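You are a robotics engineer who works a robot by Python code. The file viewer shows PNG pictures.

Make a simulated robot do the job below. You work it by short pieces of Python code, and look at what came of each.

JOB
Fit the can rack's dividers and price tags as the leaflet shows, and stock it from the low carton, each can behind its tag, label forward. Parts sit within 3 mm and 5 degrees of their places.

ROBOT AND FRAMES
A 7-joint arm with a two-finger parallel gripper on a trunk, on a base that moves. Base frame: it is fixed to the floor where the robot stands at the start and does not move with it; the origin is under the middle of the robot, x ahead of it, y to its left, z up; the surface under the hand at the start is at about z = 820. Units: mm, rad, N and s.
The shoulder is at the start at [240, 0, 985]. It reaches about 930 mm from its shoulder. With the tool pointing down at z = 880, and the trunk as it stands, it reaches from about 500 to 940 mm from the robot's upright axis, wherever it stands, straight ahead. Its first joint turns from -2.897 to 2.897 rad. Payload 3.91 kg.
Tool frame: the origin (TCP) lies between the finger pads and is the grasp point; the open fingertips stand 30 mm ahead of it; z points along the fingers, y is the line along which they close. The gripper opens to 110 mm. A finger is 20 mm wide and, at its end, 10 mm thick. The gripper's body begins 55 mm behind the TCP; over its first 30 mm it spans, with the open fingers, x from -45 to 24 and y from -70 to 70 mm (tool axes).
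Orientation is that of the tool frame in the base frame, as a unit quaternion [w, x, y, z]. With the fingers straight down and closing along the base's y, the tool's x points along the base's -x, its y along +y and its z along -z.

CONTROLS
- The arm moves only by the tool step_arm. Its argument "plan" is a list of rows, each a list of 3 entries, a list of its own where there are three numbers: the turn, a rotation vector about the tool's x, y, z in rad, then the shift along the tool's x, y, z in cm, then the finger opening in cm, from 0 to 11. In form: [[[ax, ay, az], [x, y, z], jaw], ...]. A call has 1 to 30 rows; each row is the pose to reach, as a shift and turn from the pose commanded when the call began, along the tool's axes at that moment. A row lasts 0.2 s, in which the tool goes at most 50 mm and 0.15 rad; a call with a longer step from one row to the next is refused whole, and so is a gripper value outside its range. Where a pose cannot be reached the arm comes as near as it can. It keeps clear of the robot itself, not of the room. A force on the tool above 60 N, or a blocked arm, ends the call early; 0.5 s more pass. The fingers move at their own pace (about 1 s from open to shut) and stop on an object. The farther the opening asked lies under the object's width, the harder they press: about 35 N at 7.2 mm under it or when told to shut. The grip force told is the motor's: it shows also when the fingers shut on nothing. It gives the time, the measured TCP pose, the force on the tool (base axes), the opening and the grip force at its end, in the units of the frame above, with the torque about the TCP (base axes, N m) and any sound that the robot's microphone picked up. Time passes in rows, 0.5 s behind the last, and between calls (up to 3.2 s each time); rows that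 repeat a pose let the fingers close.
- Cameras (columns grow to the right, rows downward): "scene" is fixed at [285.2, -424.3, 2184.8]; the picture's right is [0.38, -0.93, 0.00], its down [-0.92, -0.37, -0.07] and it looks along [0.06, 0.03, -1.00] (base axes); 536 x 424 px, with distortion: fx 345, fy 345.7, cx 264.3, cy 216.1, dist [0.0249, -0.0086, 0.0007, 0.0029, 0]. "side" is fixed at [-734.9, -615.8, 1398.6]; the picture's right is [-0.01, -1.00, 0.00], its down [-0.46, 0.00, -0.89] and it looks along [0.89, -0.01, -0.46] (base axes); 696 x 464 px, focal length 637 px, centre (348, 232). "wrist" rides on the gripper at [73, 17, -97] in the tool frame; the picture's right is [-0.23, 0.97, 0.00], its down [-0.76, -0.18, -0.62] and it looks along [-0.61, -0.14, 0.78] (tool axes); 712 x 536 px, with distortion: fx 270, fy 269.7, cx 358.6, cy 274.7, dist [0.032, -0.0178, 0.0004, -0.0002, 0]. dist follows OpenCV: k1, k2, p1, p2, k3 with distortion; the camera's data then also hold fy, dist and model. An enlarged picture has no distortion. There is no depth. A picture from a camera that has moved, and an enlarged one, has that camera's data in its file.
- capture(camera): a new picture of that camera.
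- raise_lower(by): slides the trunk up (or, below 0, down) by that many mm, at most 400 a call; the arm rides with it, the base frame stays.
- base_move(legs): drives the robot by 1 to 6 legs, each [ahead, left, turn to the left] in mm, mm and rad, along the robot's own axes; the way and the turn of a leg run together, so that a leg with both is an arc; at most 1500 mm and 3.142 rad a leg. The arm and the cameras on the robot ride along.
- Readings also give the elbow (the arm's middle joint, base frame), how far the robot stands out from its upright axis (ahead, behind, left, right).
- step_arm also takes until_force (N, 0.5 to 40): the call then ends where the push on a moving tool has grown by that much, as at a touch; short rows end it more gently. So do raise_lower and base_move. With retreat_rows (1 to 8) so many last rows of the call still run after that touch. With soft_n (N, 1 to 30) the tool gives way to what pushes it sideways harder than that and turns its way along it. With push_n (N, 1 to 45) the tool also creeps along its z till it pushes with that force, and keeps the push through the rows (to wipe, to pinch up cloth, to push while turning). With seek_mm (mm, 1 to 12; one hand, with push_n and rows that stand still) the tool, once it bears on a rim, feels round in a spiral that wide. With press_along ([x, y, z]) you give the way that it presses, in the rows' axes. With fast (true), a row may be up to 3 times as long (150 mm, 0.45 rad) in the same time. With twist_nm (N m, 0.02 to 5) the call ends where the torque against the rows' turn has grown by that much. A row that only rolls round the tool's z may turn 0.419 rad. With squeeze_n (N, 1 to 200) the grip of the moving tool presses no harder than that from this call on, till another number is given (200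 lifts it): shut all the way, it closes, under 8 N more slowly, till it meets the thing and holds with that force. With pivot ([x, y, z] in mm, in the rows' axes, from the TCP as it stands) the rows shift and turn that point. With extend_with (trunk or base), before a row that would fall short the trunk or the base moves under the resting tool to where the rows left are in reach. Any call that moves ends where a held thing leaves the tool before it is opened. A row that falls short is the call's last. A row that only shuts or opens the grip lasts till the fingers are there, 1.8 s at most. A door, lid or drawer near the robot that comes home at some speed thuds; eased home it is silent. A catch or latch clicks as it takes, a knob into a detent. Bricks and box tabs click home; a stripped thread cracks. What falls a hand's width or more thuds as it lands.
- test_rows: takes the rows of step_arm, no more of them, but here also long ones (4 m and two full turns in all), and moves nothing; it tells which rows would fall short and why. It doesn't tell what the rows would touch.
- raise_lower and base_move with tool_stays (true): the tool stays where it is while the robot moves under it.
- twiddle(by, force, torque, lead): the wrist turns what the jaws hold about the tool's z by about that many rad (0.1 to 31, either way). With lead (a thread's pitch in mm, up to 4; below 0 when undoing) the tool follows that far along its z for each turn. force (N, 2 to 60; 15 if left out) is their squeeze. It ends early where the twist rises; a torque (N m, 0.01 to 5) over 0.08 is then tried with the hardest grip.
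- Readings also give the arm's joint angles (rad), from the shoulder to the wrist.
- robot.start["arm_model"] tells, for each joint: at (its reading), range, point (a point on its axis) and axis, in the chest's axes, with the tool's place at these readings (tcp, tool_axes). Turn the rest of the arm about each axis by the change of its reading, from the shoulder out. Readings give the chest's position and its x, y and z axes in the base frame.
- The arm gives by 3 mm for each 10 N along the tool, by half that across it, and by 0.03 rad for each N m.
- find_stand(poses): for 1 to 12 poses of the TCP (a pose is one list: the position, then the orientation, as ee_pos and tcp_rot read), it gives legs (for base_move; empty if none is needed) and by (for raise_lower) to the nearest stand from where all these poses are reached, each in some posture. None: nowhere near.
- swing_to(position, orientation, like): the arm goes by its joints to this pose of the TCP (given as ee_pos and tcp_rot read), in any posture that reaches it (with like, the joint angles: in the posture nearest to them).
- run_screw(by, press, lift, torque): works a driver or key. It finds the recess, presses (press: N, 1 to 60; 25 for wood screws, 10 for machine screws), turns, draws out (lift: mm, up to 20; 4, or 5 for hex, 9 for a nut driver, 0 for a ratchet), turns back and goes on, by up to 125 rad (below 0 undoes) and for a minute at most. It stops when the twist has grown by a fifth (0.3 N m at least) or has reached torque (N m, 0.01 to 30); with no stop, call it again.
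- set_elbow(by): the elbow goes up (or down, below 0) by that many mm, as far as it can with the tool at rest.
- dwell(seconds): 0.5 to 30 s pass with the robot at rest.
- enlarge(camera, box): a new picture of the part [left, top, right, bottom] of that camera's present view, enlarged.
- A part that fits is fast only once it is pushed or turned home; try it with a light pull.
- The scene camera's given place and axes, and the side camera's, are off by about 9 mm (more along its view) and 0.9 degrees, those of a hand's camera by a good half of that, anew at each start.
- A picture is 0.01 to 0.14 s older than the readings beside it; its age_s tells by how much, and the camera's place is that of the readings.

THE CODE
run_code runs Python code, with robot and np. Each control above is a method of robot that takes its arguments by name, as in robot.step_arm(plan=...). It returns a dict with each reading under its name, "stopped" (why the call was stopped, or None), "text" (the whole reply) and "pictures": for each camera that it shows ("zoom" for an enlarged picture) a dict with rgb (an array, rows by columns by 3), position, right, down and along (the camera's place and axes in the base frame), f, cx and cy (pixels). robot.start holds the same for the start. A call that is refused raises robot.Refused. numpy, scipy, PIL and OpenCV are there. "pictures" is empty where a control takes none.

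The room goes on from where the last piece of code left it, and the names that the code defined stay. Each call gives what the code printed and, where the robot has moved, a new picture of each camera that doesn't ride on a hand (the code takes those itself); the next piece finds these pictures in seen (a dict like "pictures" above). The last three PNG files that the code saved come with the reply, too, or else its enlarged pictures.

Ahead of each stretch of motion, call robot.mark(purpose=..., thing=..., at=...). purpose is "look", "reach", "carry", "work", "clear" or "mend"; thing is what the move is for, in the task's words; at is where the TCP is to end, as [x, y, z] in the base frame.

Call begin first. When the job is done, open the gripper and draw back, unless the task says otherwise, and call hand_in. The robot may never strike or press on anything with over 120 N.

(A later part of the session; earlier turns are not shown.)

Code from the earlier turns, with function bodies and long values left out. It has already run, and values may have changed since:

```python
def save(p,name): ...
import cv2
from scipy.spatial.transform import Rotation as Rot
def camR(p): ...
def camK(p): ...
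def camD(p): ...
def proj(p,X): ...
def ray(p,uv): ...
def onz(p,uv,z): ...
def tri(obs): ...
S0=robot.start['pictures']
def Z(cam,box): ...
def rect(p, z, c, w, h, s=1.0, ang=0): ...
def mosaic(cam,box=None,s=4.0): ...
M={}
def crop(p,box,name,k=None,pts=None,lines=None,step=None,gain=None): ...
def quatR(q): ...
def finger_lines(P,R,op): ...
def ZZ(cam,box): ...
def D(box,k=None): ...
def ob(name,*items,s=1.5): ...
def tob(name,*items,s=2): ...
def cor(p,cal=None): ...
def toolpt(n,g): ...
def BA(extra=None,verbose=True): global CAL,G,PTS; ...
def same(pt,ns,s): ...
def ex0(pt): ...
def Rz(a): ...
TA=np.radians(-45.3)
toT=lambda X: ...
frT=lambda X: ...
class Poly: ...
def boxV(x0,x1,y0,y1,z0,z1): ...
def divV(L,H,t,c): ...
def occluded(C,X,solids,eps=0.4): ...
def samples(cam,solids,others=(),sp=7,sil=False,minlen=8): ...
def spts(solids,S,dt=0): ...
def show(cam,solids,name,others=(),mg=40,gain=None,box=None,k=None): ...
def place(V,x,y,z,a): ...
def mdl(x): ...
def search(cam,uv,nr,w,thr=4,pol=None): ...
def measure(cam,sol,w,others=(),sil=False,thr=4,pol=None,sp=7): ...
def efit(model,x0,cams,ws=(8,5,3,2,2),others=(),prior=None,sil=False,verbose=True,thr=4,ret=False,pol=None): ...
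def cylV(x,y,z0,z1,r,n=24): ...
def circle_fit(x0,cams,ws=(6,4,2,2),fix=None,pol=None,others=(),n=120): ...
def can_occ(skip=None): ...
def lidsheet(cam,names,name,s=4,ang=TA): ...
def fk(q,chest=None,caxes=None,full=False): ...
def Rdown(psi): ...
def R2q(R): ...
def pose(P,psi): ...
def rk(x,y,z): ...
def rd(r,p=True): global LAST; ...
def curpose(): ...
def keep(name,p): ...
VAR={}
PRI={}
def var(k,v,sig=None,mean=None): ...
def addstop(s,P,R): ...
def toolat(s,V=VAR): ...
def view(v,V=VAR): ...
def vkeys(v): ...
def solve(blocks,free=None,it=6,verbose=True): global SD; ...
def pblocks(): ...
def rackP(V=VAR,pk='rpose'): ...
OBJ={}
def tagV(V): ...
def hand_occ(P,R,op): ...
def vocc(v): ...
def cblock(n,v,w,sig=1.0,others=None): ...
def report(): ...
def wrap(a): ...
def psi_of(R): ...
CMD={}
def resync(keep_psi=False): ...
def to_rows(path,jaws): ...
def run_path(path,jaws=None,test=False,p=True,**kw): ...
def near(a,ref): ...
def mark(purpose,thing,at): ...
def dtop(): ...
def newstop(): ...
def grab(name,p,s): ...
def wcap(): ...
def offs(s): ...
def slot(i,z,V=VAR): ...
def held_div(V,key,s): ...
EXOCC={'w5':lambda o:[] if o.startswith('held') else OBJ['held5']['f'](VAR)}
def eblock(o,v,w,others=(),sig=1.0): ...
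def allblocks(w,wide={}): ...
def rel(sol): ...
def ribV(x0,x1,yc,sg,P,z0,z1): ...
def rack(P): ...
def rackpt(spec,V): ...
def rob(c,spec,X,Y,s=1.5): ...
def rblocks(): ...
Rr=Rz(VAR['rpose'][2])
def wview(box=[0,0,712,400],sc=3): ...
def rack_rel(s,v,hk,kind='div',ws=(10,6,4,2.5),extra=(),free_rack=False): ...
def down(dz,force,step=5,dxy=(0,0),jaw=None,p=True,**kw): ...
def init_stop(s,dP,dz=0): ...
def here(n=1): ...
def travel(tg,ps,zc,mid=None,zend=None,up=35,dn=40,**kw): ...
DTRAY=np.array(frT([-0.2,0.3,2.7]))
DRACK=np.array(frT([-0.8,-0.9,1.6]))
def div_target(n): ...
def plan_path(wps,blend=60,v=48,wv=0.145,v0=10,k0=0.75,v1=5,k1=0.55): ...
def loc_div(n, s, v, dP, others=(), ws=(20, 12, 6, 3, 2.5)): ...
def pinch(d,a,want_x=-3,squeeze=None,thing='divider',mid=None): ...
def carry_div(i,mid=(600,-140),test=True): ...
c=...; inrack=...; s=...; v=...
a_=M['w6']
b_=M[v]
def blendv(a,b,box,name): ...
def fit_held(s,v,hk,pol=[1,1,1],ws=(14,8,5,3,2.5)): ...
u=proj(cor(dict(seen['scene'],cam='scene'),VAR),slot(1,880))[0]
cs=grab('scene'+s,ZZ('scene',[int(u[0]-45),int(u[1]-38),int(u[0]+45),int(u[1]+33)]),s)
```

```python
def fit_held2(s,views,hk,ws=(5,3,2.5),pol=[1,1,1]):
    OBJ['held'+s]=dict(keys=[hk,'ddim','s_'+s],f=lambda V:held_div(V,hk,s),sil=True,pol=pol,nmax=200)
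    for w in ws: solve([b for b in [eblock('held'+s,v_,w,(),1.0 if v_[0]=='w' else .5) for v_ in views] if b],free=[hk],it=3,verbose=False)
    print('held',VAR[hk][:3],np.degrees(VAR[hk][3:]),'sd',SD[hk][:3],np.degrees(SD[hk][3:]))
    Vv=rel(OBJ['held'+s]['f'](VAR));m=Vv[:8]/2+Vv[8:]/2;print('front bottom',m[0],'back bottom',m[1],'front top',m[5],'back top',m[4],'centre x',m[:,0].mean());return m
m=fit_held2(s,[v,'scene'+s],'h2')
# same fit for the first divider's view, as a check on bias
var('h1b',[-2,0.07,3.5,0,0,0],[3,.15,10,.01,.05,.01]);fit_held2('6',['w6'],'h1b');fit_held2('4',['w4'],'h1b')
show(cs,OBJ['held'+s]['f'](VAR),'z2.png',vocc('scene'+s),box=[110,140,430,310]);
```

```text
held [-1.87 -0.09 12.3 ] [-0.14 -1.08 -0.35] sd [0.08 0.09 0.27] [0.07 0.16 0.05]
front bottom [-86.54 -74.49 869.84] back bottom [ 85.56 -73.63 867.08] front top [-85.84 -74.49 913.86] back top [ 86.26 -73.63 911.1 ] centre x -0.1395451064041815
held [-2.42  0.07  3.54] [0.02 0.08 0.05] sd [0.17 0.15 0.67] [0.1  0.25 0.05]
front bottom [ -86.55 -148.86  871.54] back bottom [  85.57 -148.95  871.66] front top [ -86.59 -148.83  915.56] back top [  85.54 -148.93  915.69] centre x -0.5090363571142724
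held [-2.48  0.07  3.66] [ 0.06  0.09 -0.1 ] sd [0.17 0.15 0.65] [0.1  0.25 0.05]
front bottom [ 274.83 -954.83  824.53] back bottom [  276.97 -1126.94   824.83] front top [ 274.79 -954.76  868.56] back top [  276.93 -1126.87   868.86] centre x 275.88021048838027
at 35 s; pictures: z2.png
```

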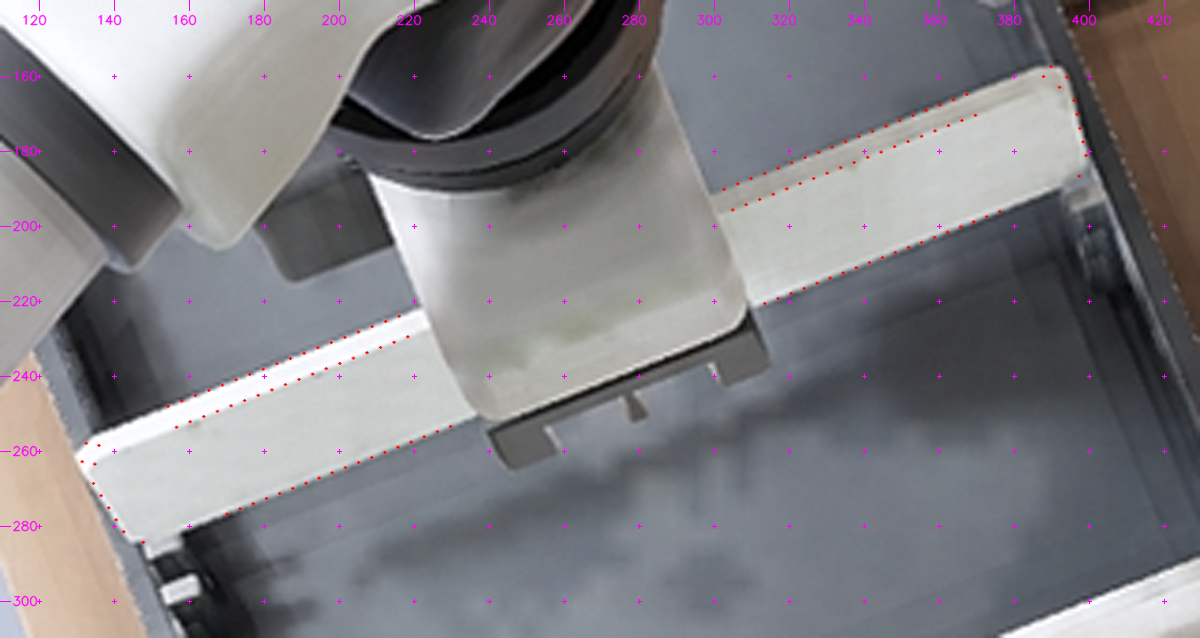

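```python
A=cv2.cvtColor(S0['side']['rgb'],cv2.COLOR_RGB2GRAY);B=cv2.cvtColor(seen['side']['rgb'],cv2.COLOR_RGB2GRAY)
crop({'rgb':np.dstack([A,B,B])},[260,210,640,464],'z3.png')
dP=toolat(s)[0]-CMD['P']
mark('work','divider',slot(1,884))
r=down(869.3-828.45+2.5,10,dxy=(Rr@[0.35,-0.3,0])[:2])
s,v=wview([0,0,712,360],3);init_stop(s,dP,2)
u=proj(cor(dict(seen['scene'],cam='scene'),VAR),slot(1,860))[0]
cs=grab('scene'+s,ZZ('scene',[int(u[0]-45),int(u[1]-38),int(u[0]+45),int(u[1]+33)]),s)
def fit_stop(s,v,extra=(),ws=(16,10,6,4,2.5)):
    EXOCC[v]=lambda o:[] if o.startswith('held') else list(extra)
    for w in ws: solve([eblock('rack',v,w,can_occ(),1.5)],free=['s_'+s],it=3,verbose=False)
    print('true-cmd',toT(toolat(s)[0]-CMD['P']),'rot',np.degrees(VAR['s_'+s][:3]))
fit_stop(s,v,[inrack(0),inrack(1)])
PRI['h2']=(VAR['h2'].copy(),np.array([2,.15,4,.01,.03,.01]));m=fit_held2(s,[v],'h2',ws=(10,6,3,2.5))
c=view(v);show(c,OBJ['rack']['f'](VAR)+[inrack(0),inrack(1)],'z1.png',vocc(v),box=[0,0,3000,3000]);show(cs,[inrack(0),inrack(1)],'z2.png',box=[0,0,900,900]);
```

```text
t 37.3 stop None T [489.74 421.25 882.4 ] psiT 0.12 tilt [0.18 0.42] F_T [-2.12  0.55  3.1 ] tq_T [ 0.04 -0.28 -0.01] open 2.9 grip 35.1 
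   q [-1.81  1.55  1.58  1.32  1.58  1.55  0.5 ] elbowT [ 192.06  214.98 1092.7 ] chestT [ 145.14 -141.94 1100.1 ] {}
   err_T [-1.63 -0.35  2.95] dpsi -0.06
    ["joints allow a turn about the tool's z of: [2.443, -3.491]"]
   cam-ee_T [1.45 0.23 2.46] drot [0.03 0.03 0.02] fk-ee_T [0.1  0.72 0.75]
true-cmd [-1.14 -0.51  4.42] rot [-0.12  0.11  0.  ]
held [-1.77 -0.09 10.73] [-0.13 -1.75 -0.19] sd [0.15 0.15 0.75] [0.1  0.34 0.07]
front bottom [-86.02 -74.89 831.09] back bottom [ 86.06 -74.27 827.15] front top [-85.01 -74.8  875.1 ] back top [ 87.07 -74.18 871.16] centre x 0.5268068404943875
at 37 s; pictures: scene, side, z3.png, z1.png, z2.png
```

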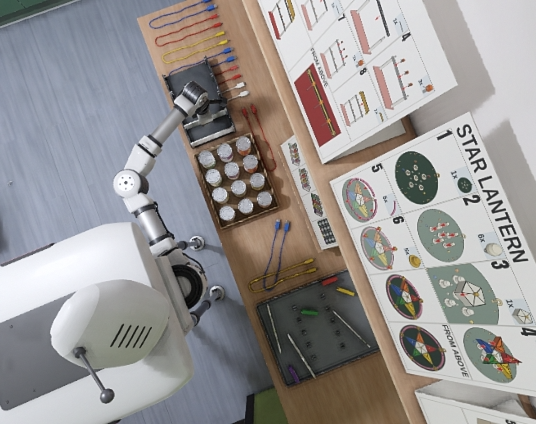

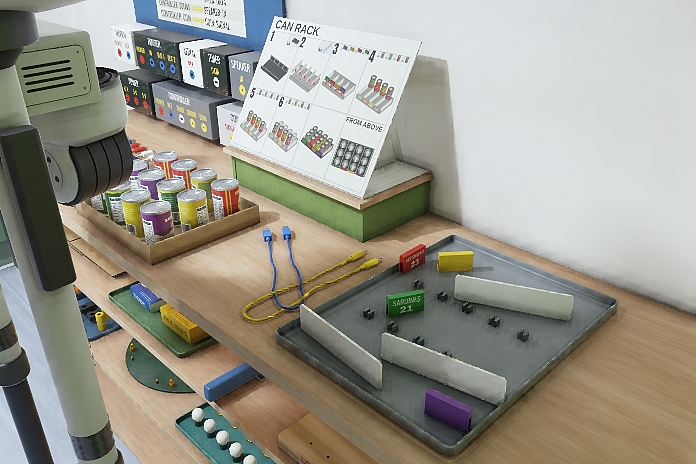

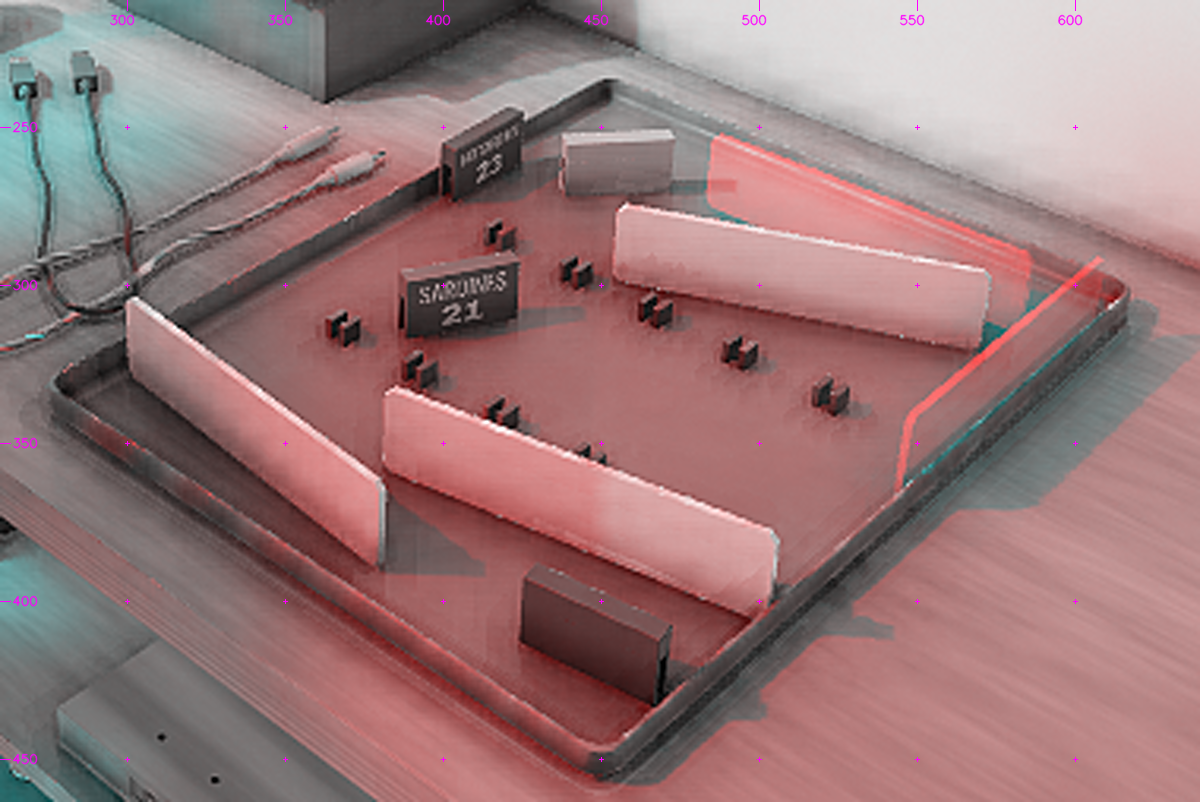

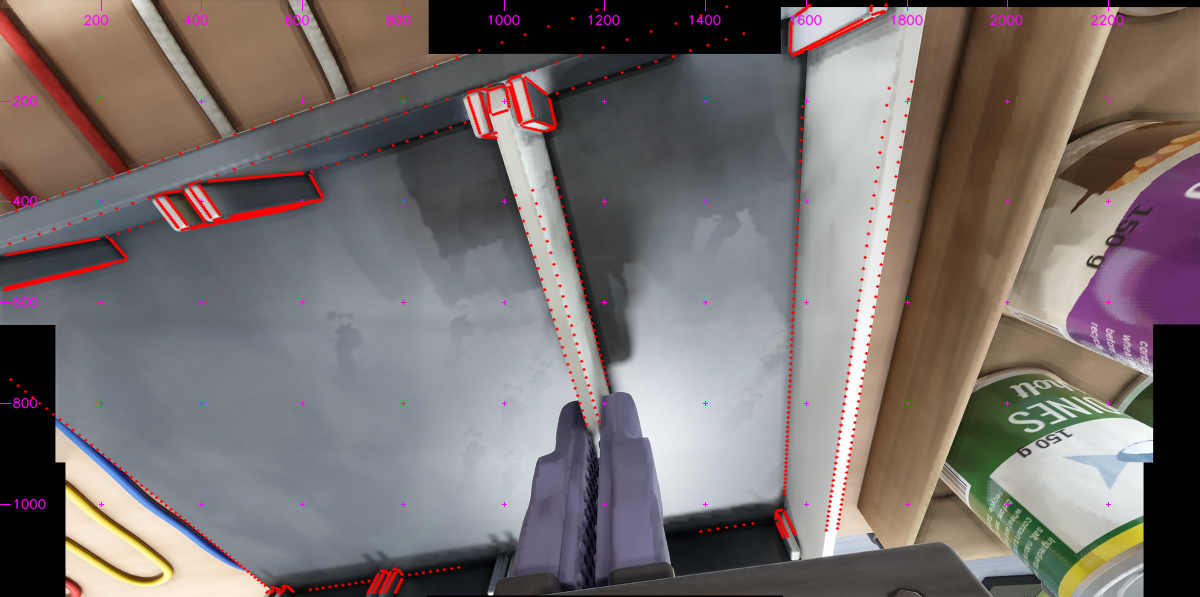

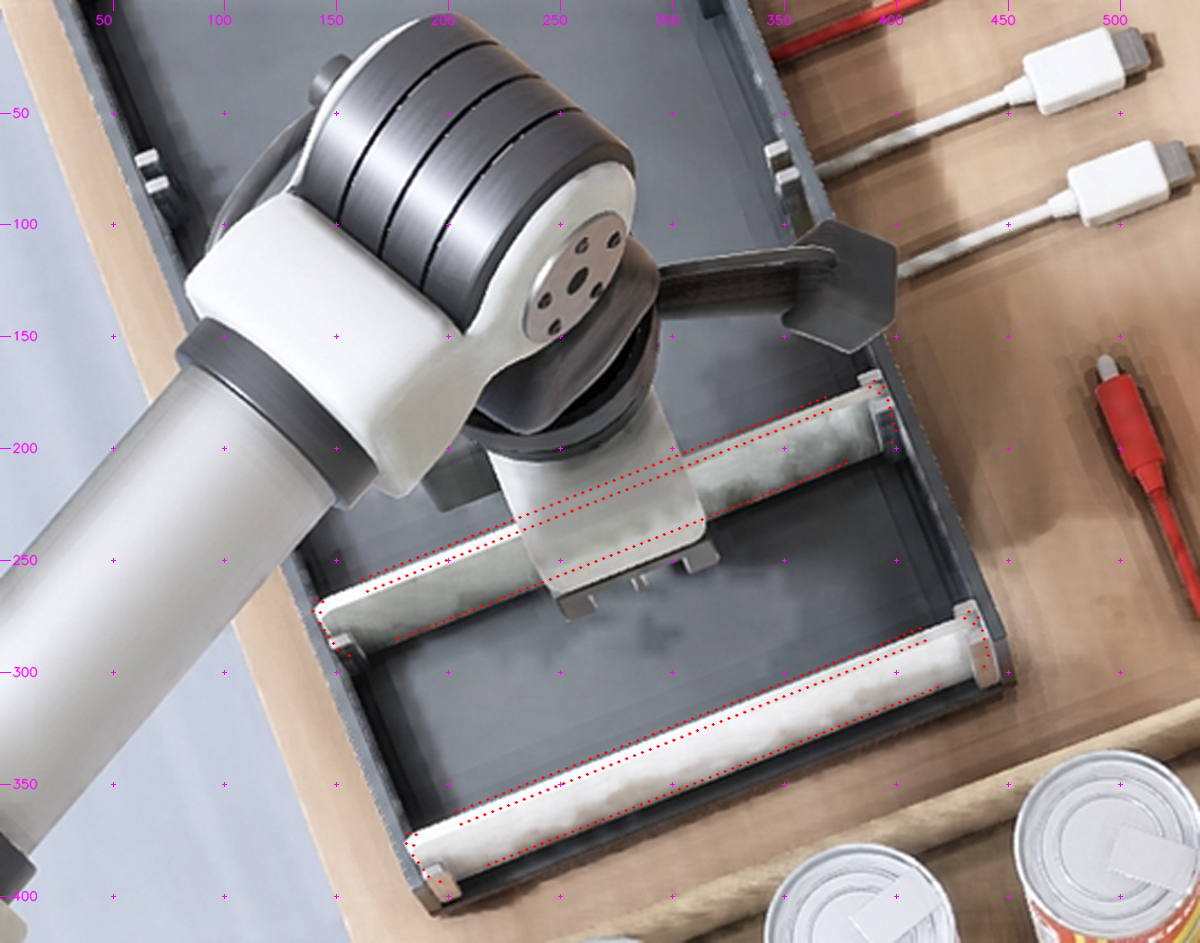

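```python
mark('work','divider',slot(1,882))
r=down(2.5,10,step=1.25)
```

```text
t 38.0 stop None T [489.74 421.25 882.4 ] psiT 0.12 tilt [0.28 0.38] F_T [-3.39 -0.02  8.1 ] tq_T [-0.01 -0.04  0.01] open 2.9 grip 35.6 
   q [-1.81  1.55  1.58  1.32  1.58  1.55  0.5 ] elbowT [ 192.06  214.98 1092.7 ] chestT [ 145.07 -142.01 1100.1 ] {}
   err_T [-1.63 -0.35  5.45] dpsi -0.06
    ["joints allow a turn about the tool's z of: [2.443, -3.491]"]
at 38 s; pictures: scene, side
```

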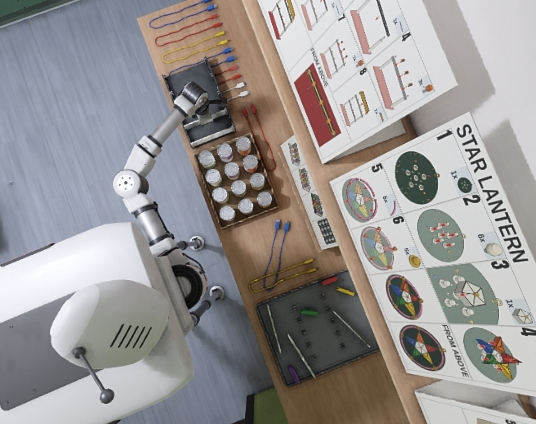

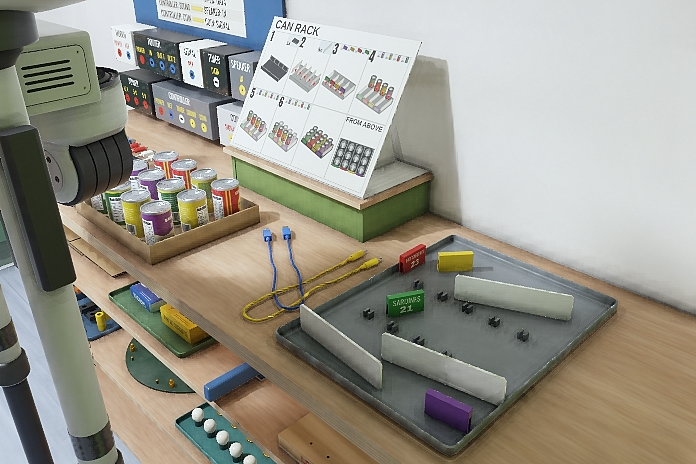

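```python
def release(thing,jaw,**kw):
    mark('clear',thing,CMD['P']+DRACK);return run_path(here(),jaw,p=False,**kw)
def checked(path,jaws):
    assert len(path)<=30,len(path)
    t=robot.test_rows(plan=to_rows(path,np.broadcast_to(jaws,len(path))))
    assert 'every row is in reach' in t['text'],t['text']
tg,ps=div_target('d3')
path=travel(tg-DTRAY,ps+np.radians(.1),968,mid=(600,-140));print(len(path));checked(path,20)
release('divider',20)
mark('reach','divider',tg)
run_path(path,np.interp(np.arange(len(path)),[2,6],[20,26]))
s,v=wview([230,0,467,330],3)
d,a=loc_div('d3',s,v,DTRAY)
```

```text
28
    ['mean force: [-0.03, 0.19, 0.96]', "joints allow a turn about the tool's z of: [2.443, -3.491]"]
t 45.3 stop None T [ 703.2  -548.01  870.3 ] psiT -66.14 tilt [0.35 0.1 ] F_T [-0.21 -0.64  0.9 ] tq_T [-0.01 -0.    0.  ] open 25.6 grip 0.0 
   q [ 0.08  1.64  1.72  1.32  1.48  1.44 -0.23] elbowT [ 599.22 -203.69 1120.2 ] chestT [ 145.56 -141.79 1099.9 ] {}
   err_T [-1.92 -0.31  0.78] dpsi 0.31
    ["joints allow a turn about the tool's z of: [3.142, -2.793]"]
   cam-ee_T [1.22 0.54 1.85] drot [0.05 0.12 0.05] fk-ee_T [0.22 0.49 1.  ]
n [127] med 0.05 divider top centre in tool [-1.27 -1.44  3.26] yaw -0.41102024147216426
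at 45 s; pictures: scene, side, z1.png
```

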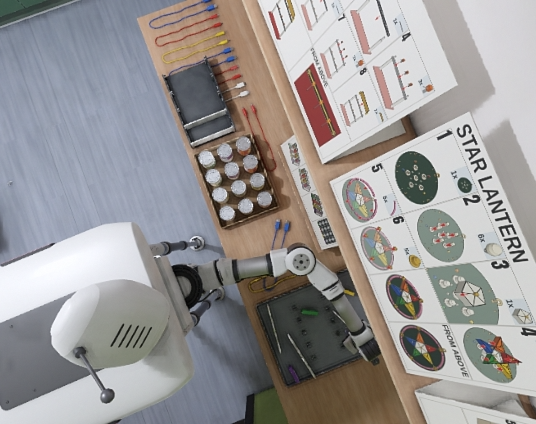

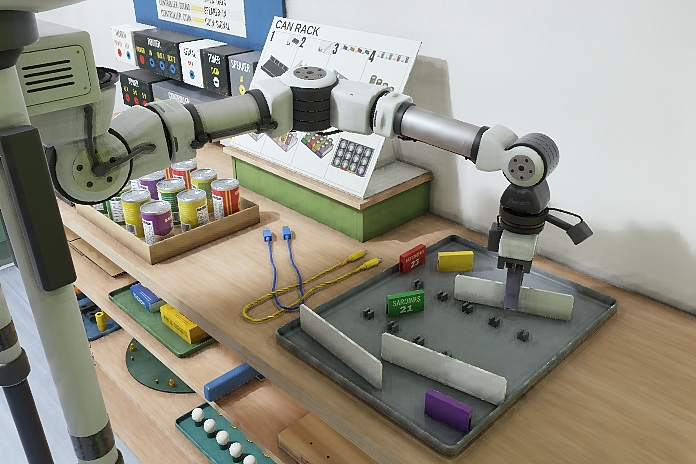

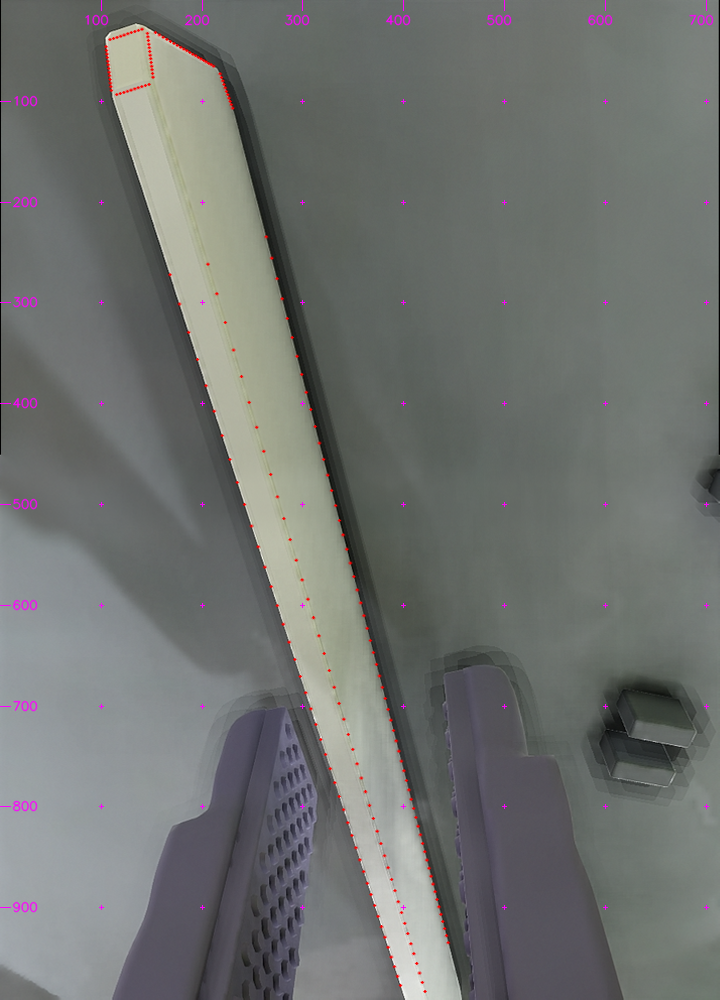

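```python
r=pinch(d,a*0.6)
assert 2.3<r['opening']<4.5
def carry_div(i,mid=(600,-140)):
    psr=near(VAR['rpose'][2],TA)+np.radians(.08)
    hov=slot(i,883+47.4)+Rdown(psr)@[2.7,0,0]-DRACK
    path=travel(hov,psr,985,mid=mid,up=45,dn=30,v1=7,k1=.65,v=49,v0=6,k0=.7);print(len(path));checked(path,0)
    mark('carry','divider',slot(i,876));run_path(path,0)
def scene_zoom(s,X,hw=45):
    u=proj(cor(dict(S0['scene'],cam='scene'),VAR),X)[0]
    return grab('scene'+s,ZZ('scene',[int(u[0]-hw),int(u[1]-hw*.8),int(u[0]+hw),int(u[1]+hw*.78)]),s)
def hover_check(i,hk,dP):
    global s,v
    s,v=wview([0,0,712,360],3);init_stop(s,dP);cs=scene_zoom(s,slot(i,890))
    var(hk,[-2.7,0.07,3.4,0,0,0],[3,.15,8,.01,.03,.01]);fit_held2(s,[v],hk,ws=(16,10,6,3,2.5))
    done=[inrack(j) for j in range(i)]
    fit_stop(s,v,done+OBJ['held'+s]['f'](VAR));m=fit_held2(s,[v],hk,ws=(2.5,))
    c=view(v);sol=OBJ['rack']['f'](VAR)+OBJ['held'+s]['f'](VAR)+done
    show(c,sol,'z1.png',vocc(v),box=[0,0,3000,3000]);u=proj(c,slot(i,870)+Rr@[88,0,0])[0];show(c,sol,'z2.png',box=[u[0]-150,u[1]-90,u[0]+150,u[1]+130])
    show(cs,OBJ['held'+s]['f'](VAR)+done,'z3.png',vocc('scene'+s),box=[0,0,900,900]);print('slot y',(i-2)*VAR['rdim'][0]);return m
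carry_div(2)
m=hover_check(2,'h3',DRACK)
```

```text
t 46.3 stop None T [ 706.65 -546.22  872.6 ] psiT -66.62 tilt [ 0.16 -0.03] F_T [0.78 0.5  0.  ] tq_T [-0.01  0.05  0.  ] open 3.2 grip 35.4 
   q [ 0.09  1.64  1.72  1.31  1.48  1.45 -0.21] elbowT [ 600.77 -203.26 1118.2 ] chestT [ 145.49 -141.72 1099.9 ] {}
   err_T [-0.48  2.49  3.08] dpsi 0.08
    ["joints allow a turn about the tool's z of: [3.142, -2.793]"]
29
t 52.5 stop None T [488.71 495.98 931.3 ] psiT 0.27 tilt [0.15 0.06] F_T [ 0.07 -0.49 -0.3 ] tq_T [-0.02  0.01 -0.01] open 3.2 grip 34.9 
   q [-1.63  1.61  1.53  0.88  1.57  1.62  0.76] elbowT [ 254.54  220.11 1115.4 ] chestT [ 145.7  -141.65 1099.8 ] {}
   err_T [-2.17 -0.58  2.5 ] dpsi 0.09
    ["joints allow a turn about the tool's z of: [2.094, -3.665]"]
   cam-ee_T [ 1.23 -0.17 -0.2 ] drot [ 0.04 -0.01  0.09] fk-ee_T [ 0.52  0.02 -0.6 ]
held [-2.1   0.07  3.05] [-0.03 -1.02 -0.06] sd [0.13 0.15 0.72] [0.11 0.21 0.06]
front bottom [-86.19  -0.32 884.78] back bottom [ 85.91   0.37 881.89] front top [-85.45  -0.41 928.79] back top [ 86.65   0.28 925.9 ] centre x 0.22874726341687435
true-cmd [-1.21 -1.86  1.02] rot [-0.07  0.04 -0.06]
held [-2.11  0.07  3.05] [-0.03 -1.02 -0.06] sd [0.13 0.15 0.71] [0.11 0.21 0.06]
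front bottom [-86.59  -1.25 884.16] back bottom [ 85.51  -0.74 881.34] front top [-85.87  -1.28 928.17] back top [ 86.23  -0.78 925.36] centre x -0.17649394180096678
slot y 0.0
at 52 s; pictures: scene, side, z1.png, z2.png, z3.png
```

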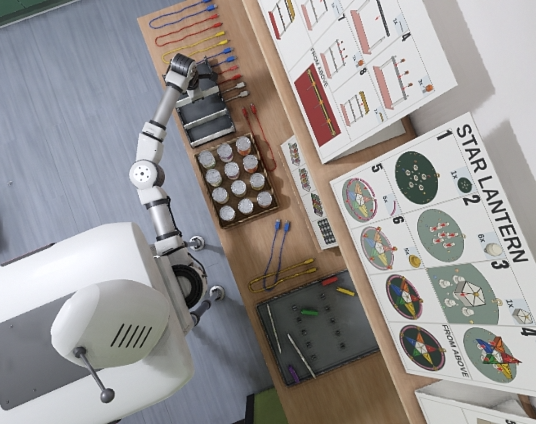

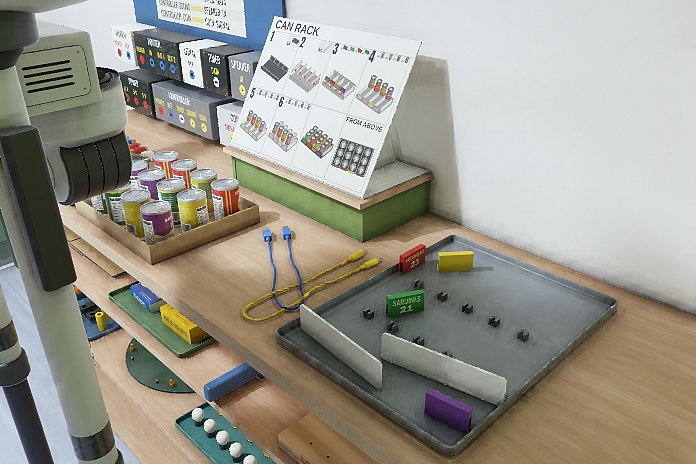

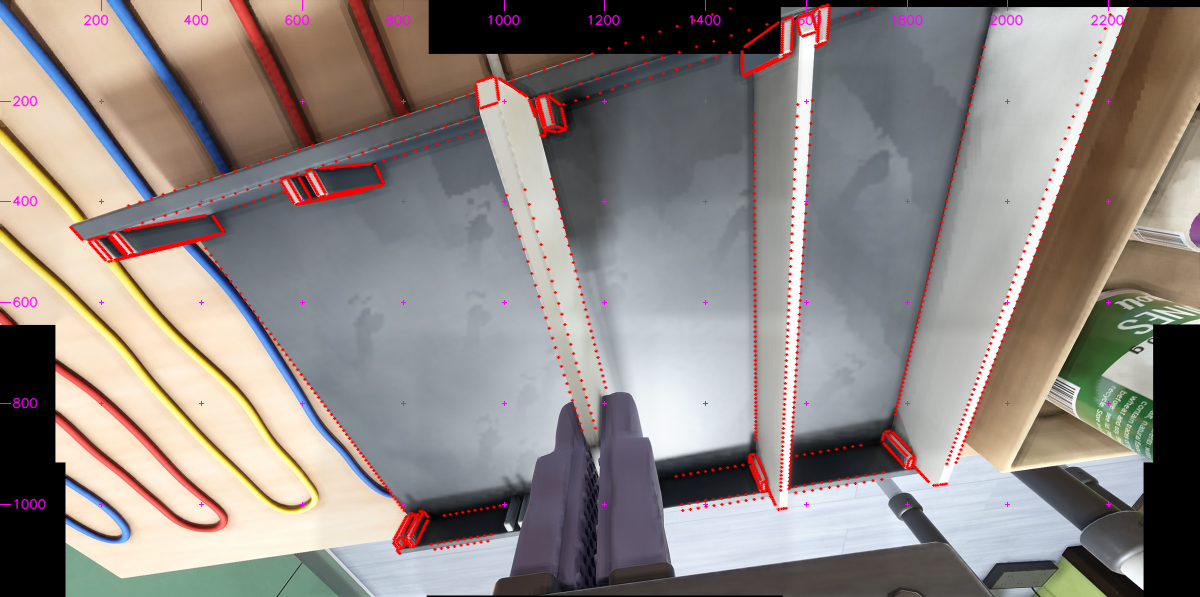

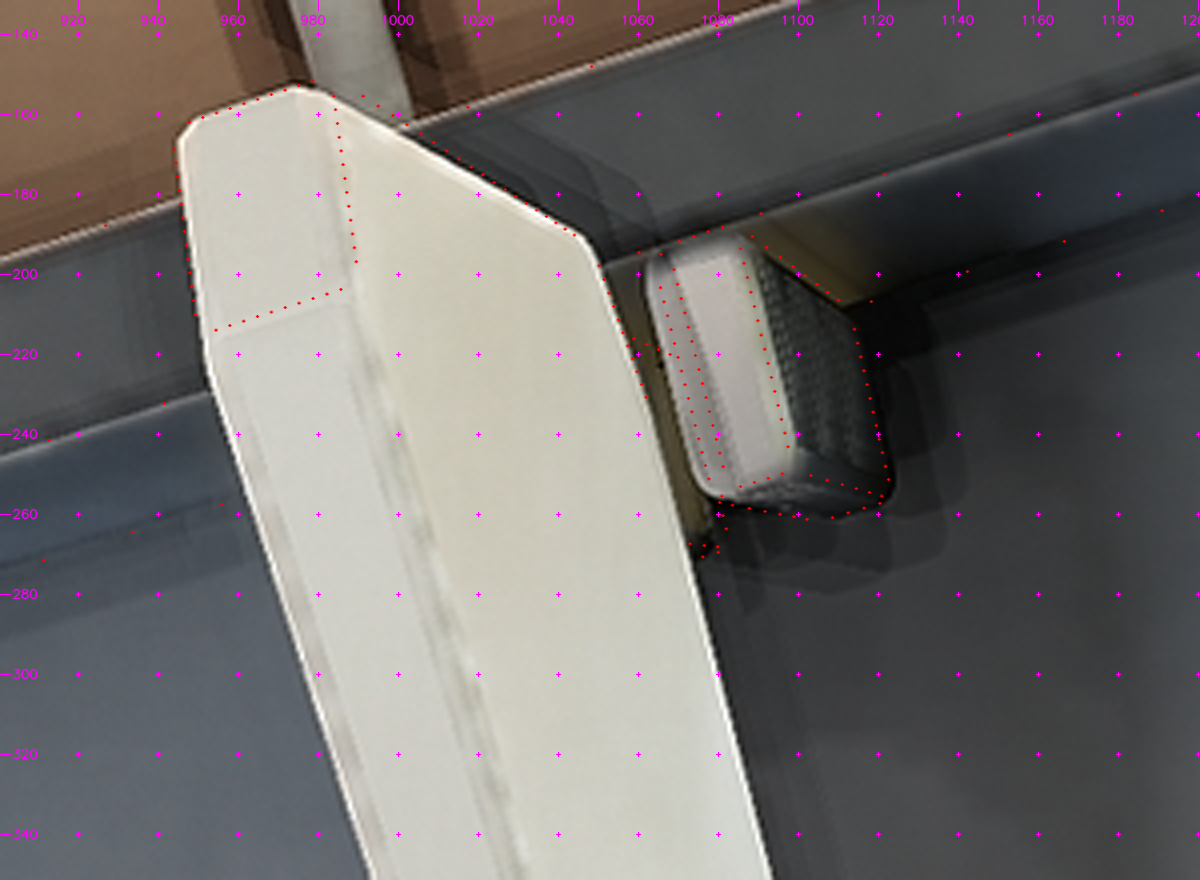

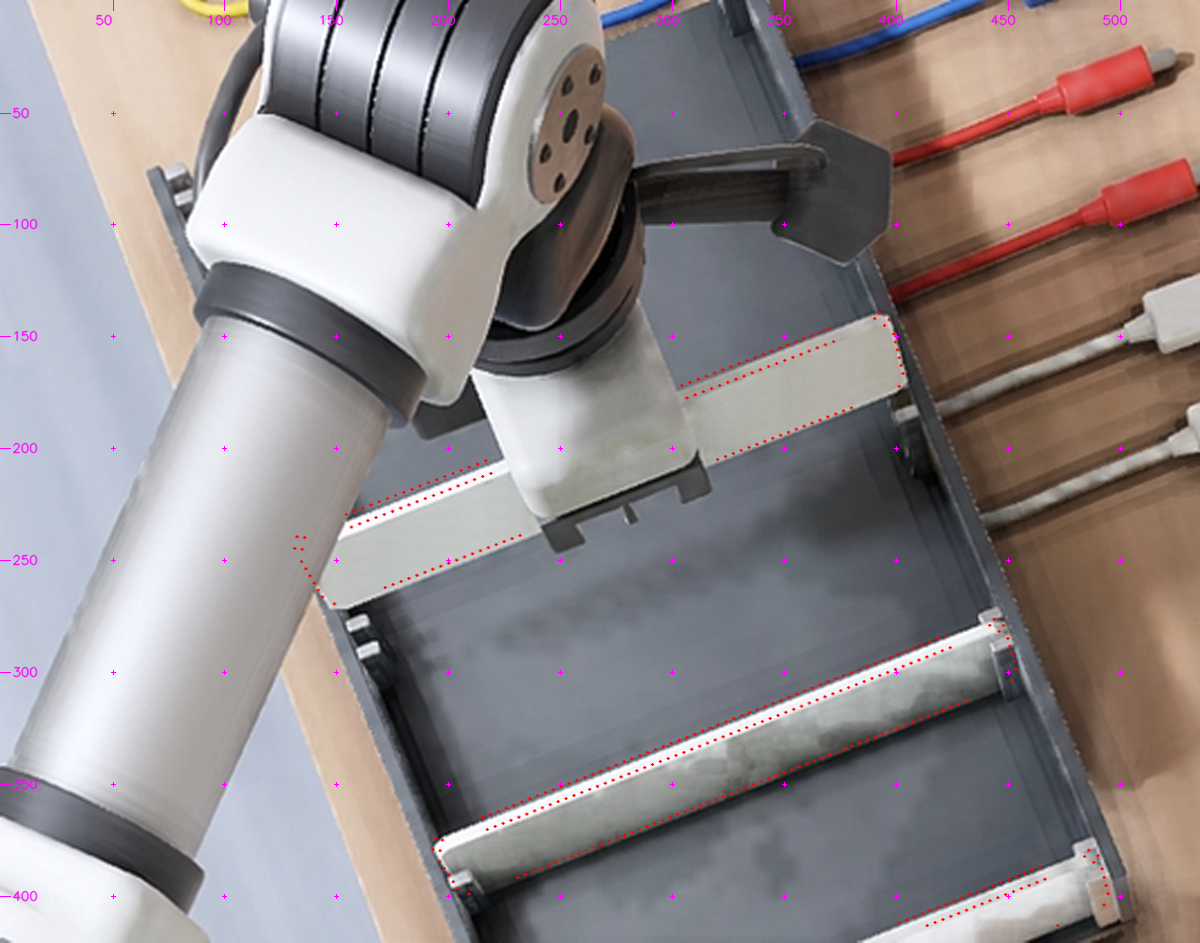

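```python
def insert(i,m,extra=3.2,force=10,dy=0,dx=0):
    global s,v
    dP=toolat(s)[0]-CMD['P'];ey=(i-2)*VAR['rdim'][0]-(m[0,1]+m[1,1])/2+dy;ex=-m[:,0].mean()+dx
    dz=(m[0,2]+m[1,2])/2-0.7-rackP()['zf']+extra;da=-(m[1,1]-m[0,1])/172*0.7
    mark('work','divider',slot(i,876))
    n=int(np.ceil(dz/5));path=np.array([np.r_[CMD['P']+Rr@[ex,ey,0]-[0,0,dz*(k+1)/n],CMD['psi']+da] for k in range(n)])
    print('corr',ex,ey,np.degrees(da),dz);r=run_path(path,0,until_force=force)
    s,v=wview([0,0,712,360],3);init_stop(s,dP,2.5 if not r['stopped'] else 0);cs=scene_zoom(s,slot(i,860))
    done=[inrack(j) for j in range(i+1)];fit_stop(s,v,done);print('TCP z',toolat(s)[0][2])
    show(view(v),OBJ['rack']['f'](VAR)+done,'z1.png',vocc(v),box=[0,0,3000,3000]);show(cs,done,'z2.png',vocc('scene'+s),box=[0,0,900,900]);return r
r=insert(2,m)
```

```text
corr 0.17649394180096678 0.9976479174904282 -0.11802657008579873 56.79589200858568
t 55.2 stop None T [490.12 496.56 875.6 ] psiT 0.27 tilt [0.15 0.06] F_T [0.49 0.07 4.1 ] tq_T [-0.01  0.11 -0.01] open 3.2 grip 34.8 
   q [-1.63  1.54  1.57  0.87  1.6   1.55  0.76] elbowT [ 256.87  220.62 1087.3 ] chestT [ 145.42 -141.93 1100.  ] {}
   err_T [-0.94 -1.01  3.6 ] dpsi 0.20
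    ["joints allow a turn about the tool's z of: [2.094, -3.665]"]
   cam-ee_T [0.41 0.69 1.18] drot [0.09 0.03 0.09] fk-ee_T [-0.7   0.51  0.45]
true-cmd [-0.77 -2.02  4.1 ] rot [ 0.05  0.02 -0.05]
TCP z 876.1070846692444
at 55 s; pictures: scene, side, z1.png, z2.png
```

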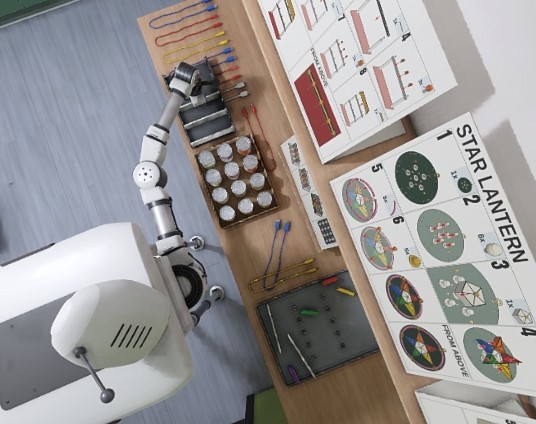

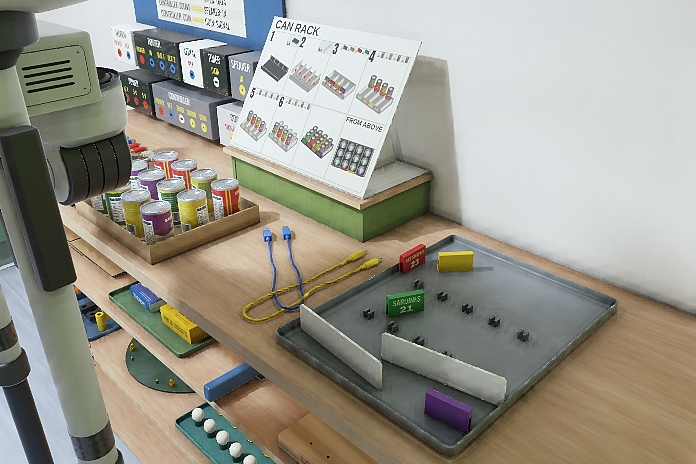

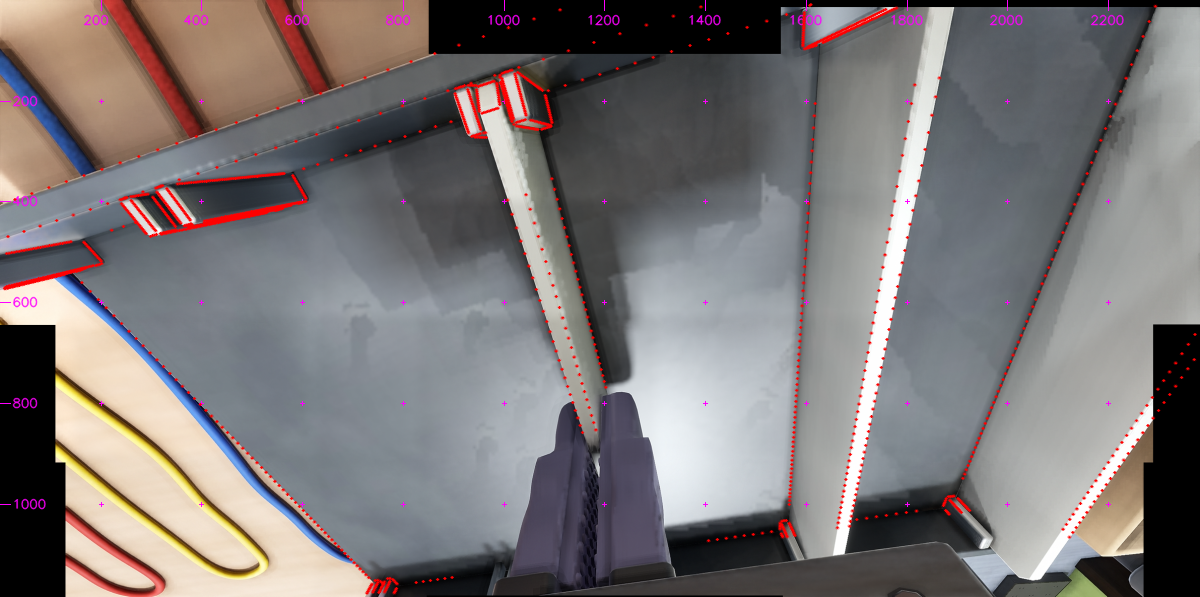

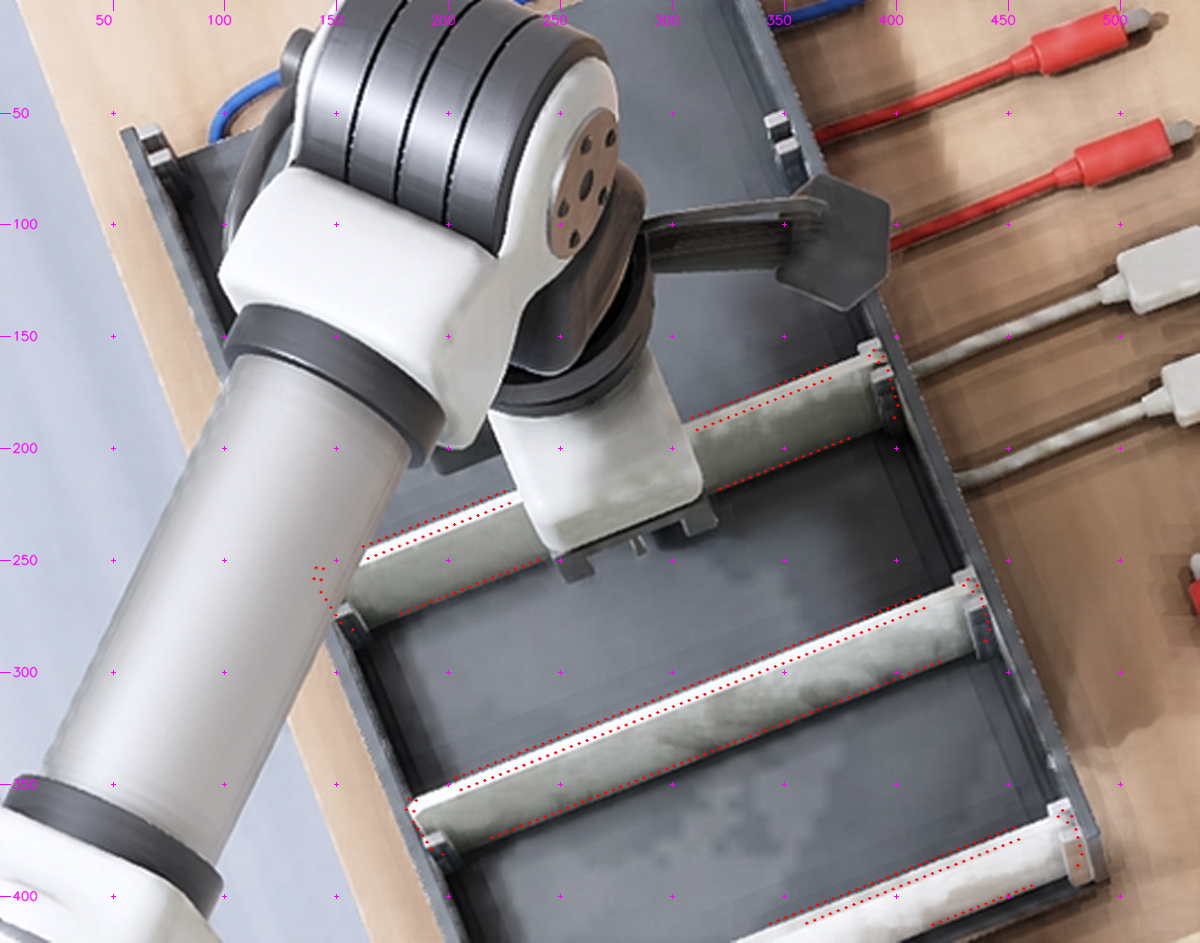

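```python
tg,ps=div_target('d2')
path=travel(tg-DTRAY,ps-np.radians(.1),968,mid=(590,-140));print(len(path));checked(path,20)
release('divider',20)
mark('reach','divider',tg)
run_path(path,np.interp(np.arange(len(path)),[2,6],[20,26]))
s,v=wview([230,0,467,330],3)
d,a=loc_div('d2',s,v,DTRAY)
```

```text
30
    ['mean force: [-0.08, -0.26, 2.42]', "joints allow a turn about the tool's z of: [2.094, -3.665]"]
t 62.4 stop None T [ 489.84 -571.97  871.1 ] psiT -79.26 tilt [-0.05  0.1 ] F_T [-0.42 -0.57 -0.4 ] tq_T [0.01 0.   0.01] open 26.1 grip 0.1 
   q [ 0.16  1.7   1.73  1.83  1.48  1.38 -0.58] elbowT [ 593.42 -230.74 1141.6 ] chestT [ 145.63 -141.72 1100.1 ] {}
   err_T [-0.19 -0.71  1.58] dpsi 0.14
    ["joints allow a turn about the tool's z of: [3.491, -2.618]"]
   cam-ee_T [ 1.24 -0.19  0.86] drot [0.14 0.12 0.08] fk-ee_T [0.6  0.47 0.94]
n [122] med 0.05 divider top centre in tool [-2.56  0.34  3.8 ] yaw -0.04477521566051072
at 62 s; pictures: scene, side, z1.png
```

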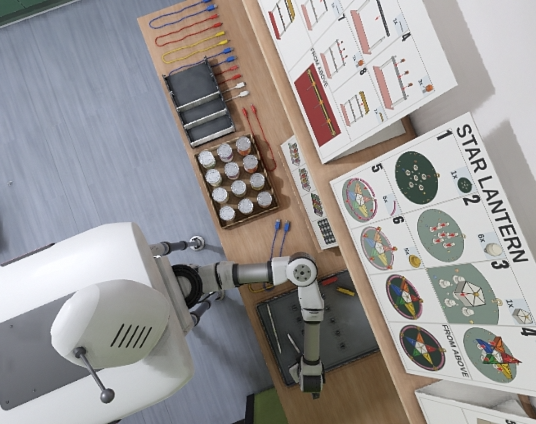

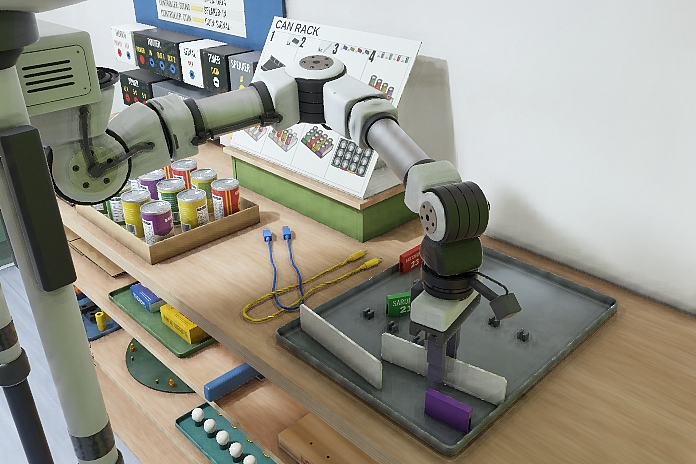

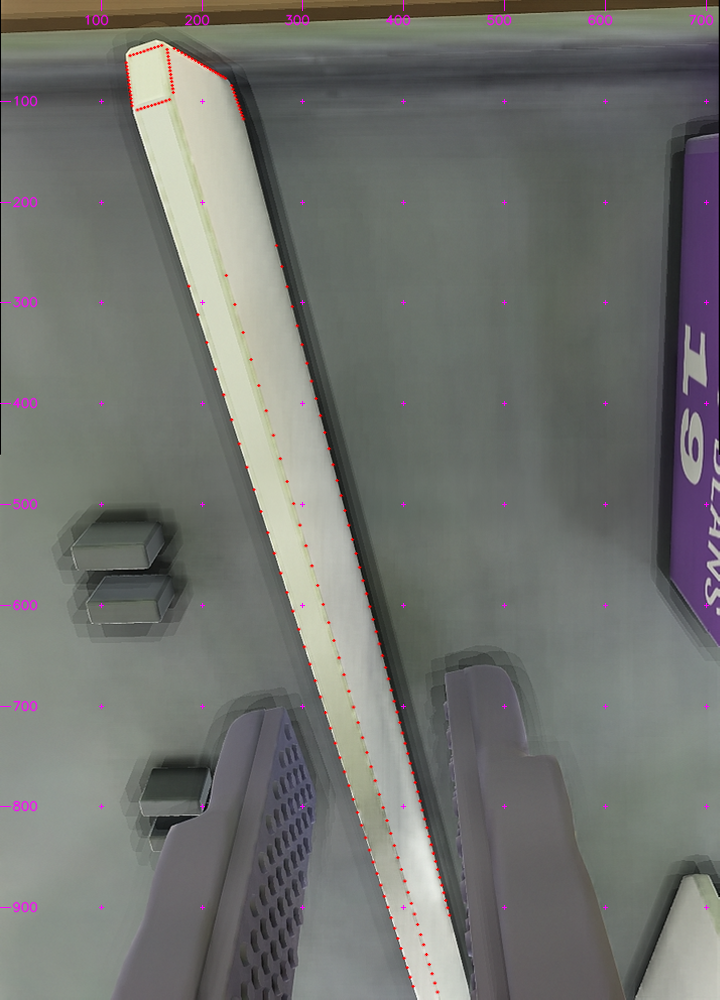

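```python
r=pinch(d,a*0.6)
assert 2.3<r['opening']<4.5
psr=near(VAR['rpose'][2],TA)
hov=slot(3,893+47.4)+Rdown(psr)@[2.7,0,0]-DRACK
hd=LAST['robot x, y, heading'][2];step=Rz(hd)@[0,157,0]
path=travel(hov-step,psr,985,mid=(595,-140),up=45,dn=40,v1=9,k1=.65,v=49,v0=6,k0=.7);print(len(path));checked(path,0)
mark('carry','divider',slot(3,876));run_path(path,0)
Pb=CMD['P'].copy()
r=rd(robot.base_move(legs=[[0,157,0]]));print(r['robot x, y, heading'],r['chest axes'],r['stopped'])
print('expected',toT(Pb+step+DRACK))
```

```text
t 63.6 stop None T [ 489.28 -572.39  870.2 ] psiT -79.16 tilt [-0.05  0.1 ] F_T [-0.92 -0.08 -2.  ] tq_T [ 0.02  0.02 -0.01] open 3.2 grip 35.1 
   q [ 0.17  1.7   1.73  1.83  1.48  1.38 -0.58] elbowT [ 595.34 -232.21 1140.1 ] chestT [ 145.49 -141.72 1100.1 ] {}
   err_T [-0.49 -0.64  0.68] dpsi 0.27
    ["joints allow a turn about the tool's z of: [3.491, -2.618]"]
27
t 69.4 stop None T [490.26 415.66 940.2 ] psiT 0.17 tilt [ 0.11 -0.04] F_T [-0.35 -0.21 -0.3 ] tq_T [0.02 0.04 0.01] open 3.2 grip 34.8 
   q [-1.81  1.63  1.52  1.34  1.52  1.63  0.48] elbowT [ 187.82  214.11 1120.8 ] chestT [ 144.21 -141.45 1097.5 ] {}
   err_T [-2.    1.42  1.4 ] dpsi 0.06
    ["joints allow a turn about the tool's z of: [2.443, -3.491]"]
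t 71.5 stop None T [490.16 570.52 940.1 ] psiT 0.17 tilt [-0.04 -0.11] F_T [ 0.57 -0.14 -0.7 ] tq_T [ 0.01 -0.02 -0.01] open 3.2 grip 35.4 
   q [-1.81  1.63  1.52  1.33  1.52  1.63  0.48] elbowT [ 187.58  368.4  1119.6 ] chestT [ 142.13   13.68 1097.3 ] {}
[10.9, 7.4, -0.776] [[0.7104, -0.7038, 0.0], [0.7038, 0.7104, -0.0003], [0.0003, 0.0002, 1.0]] None
expected [489.94 570.34 940.4 ]
at 72 s; pictures: scene, side
```

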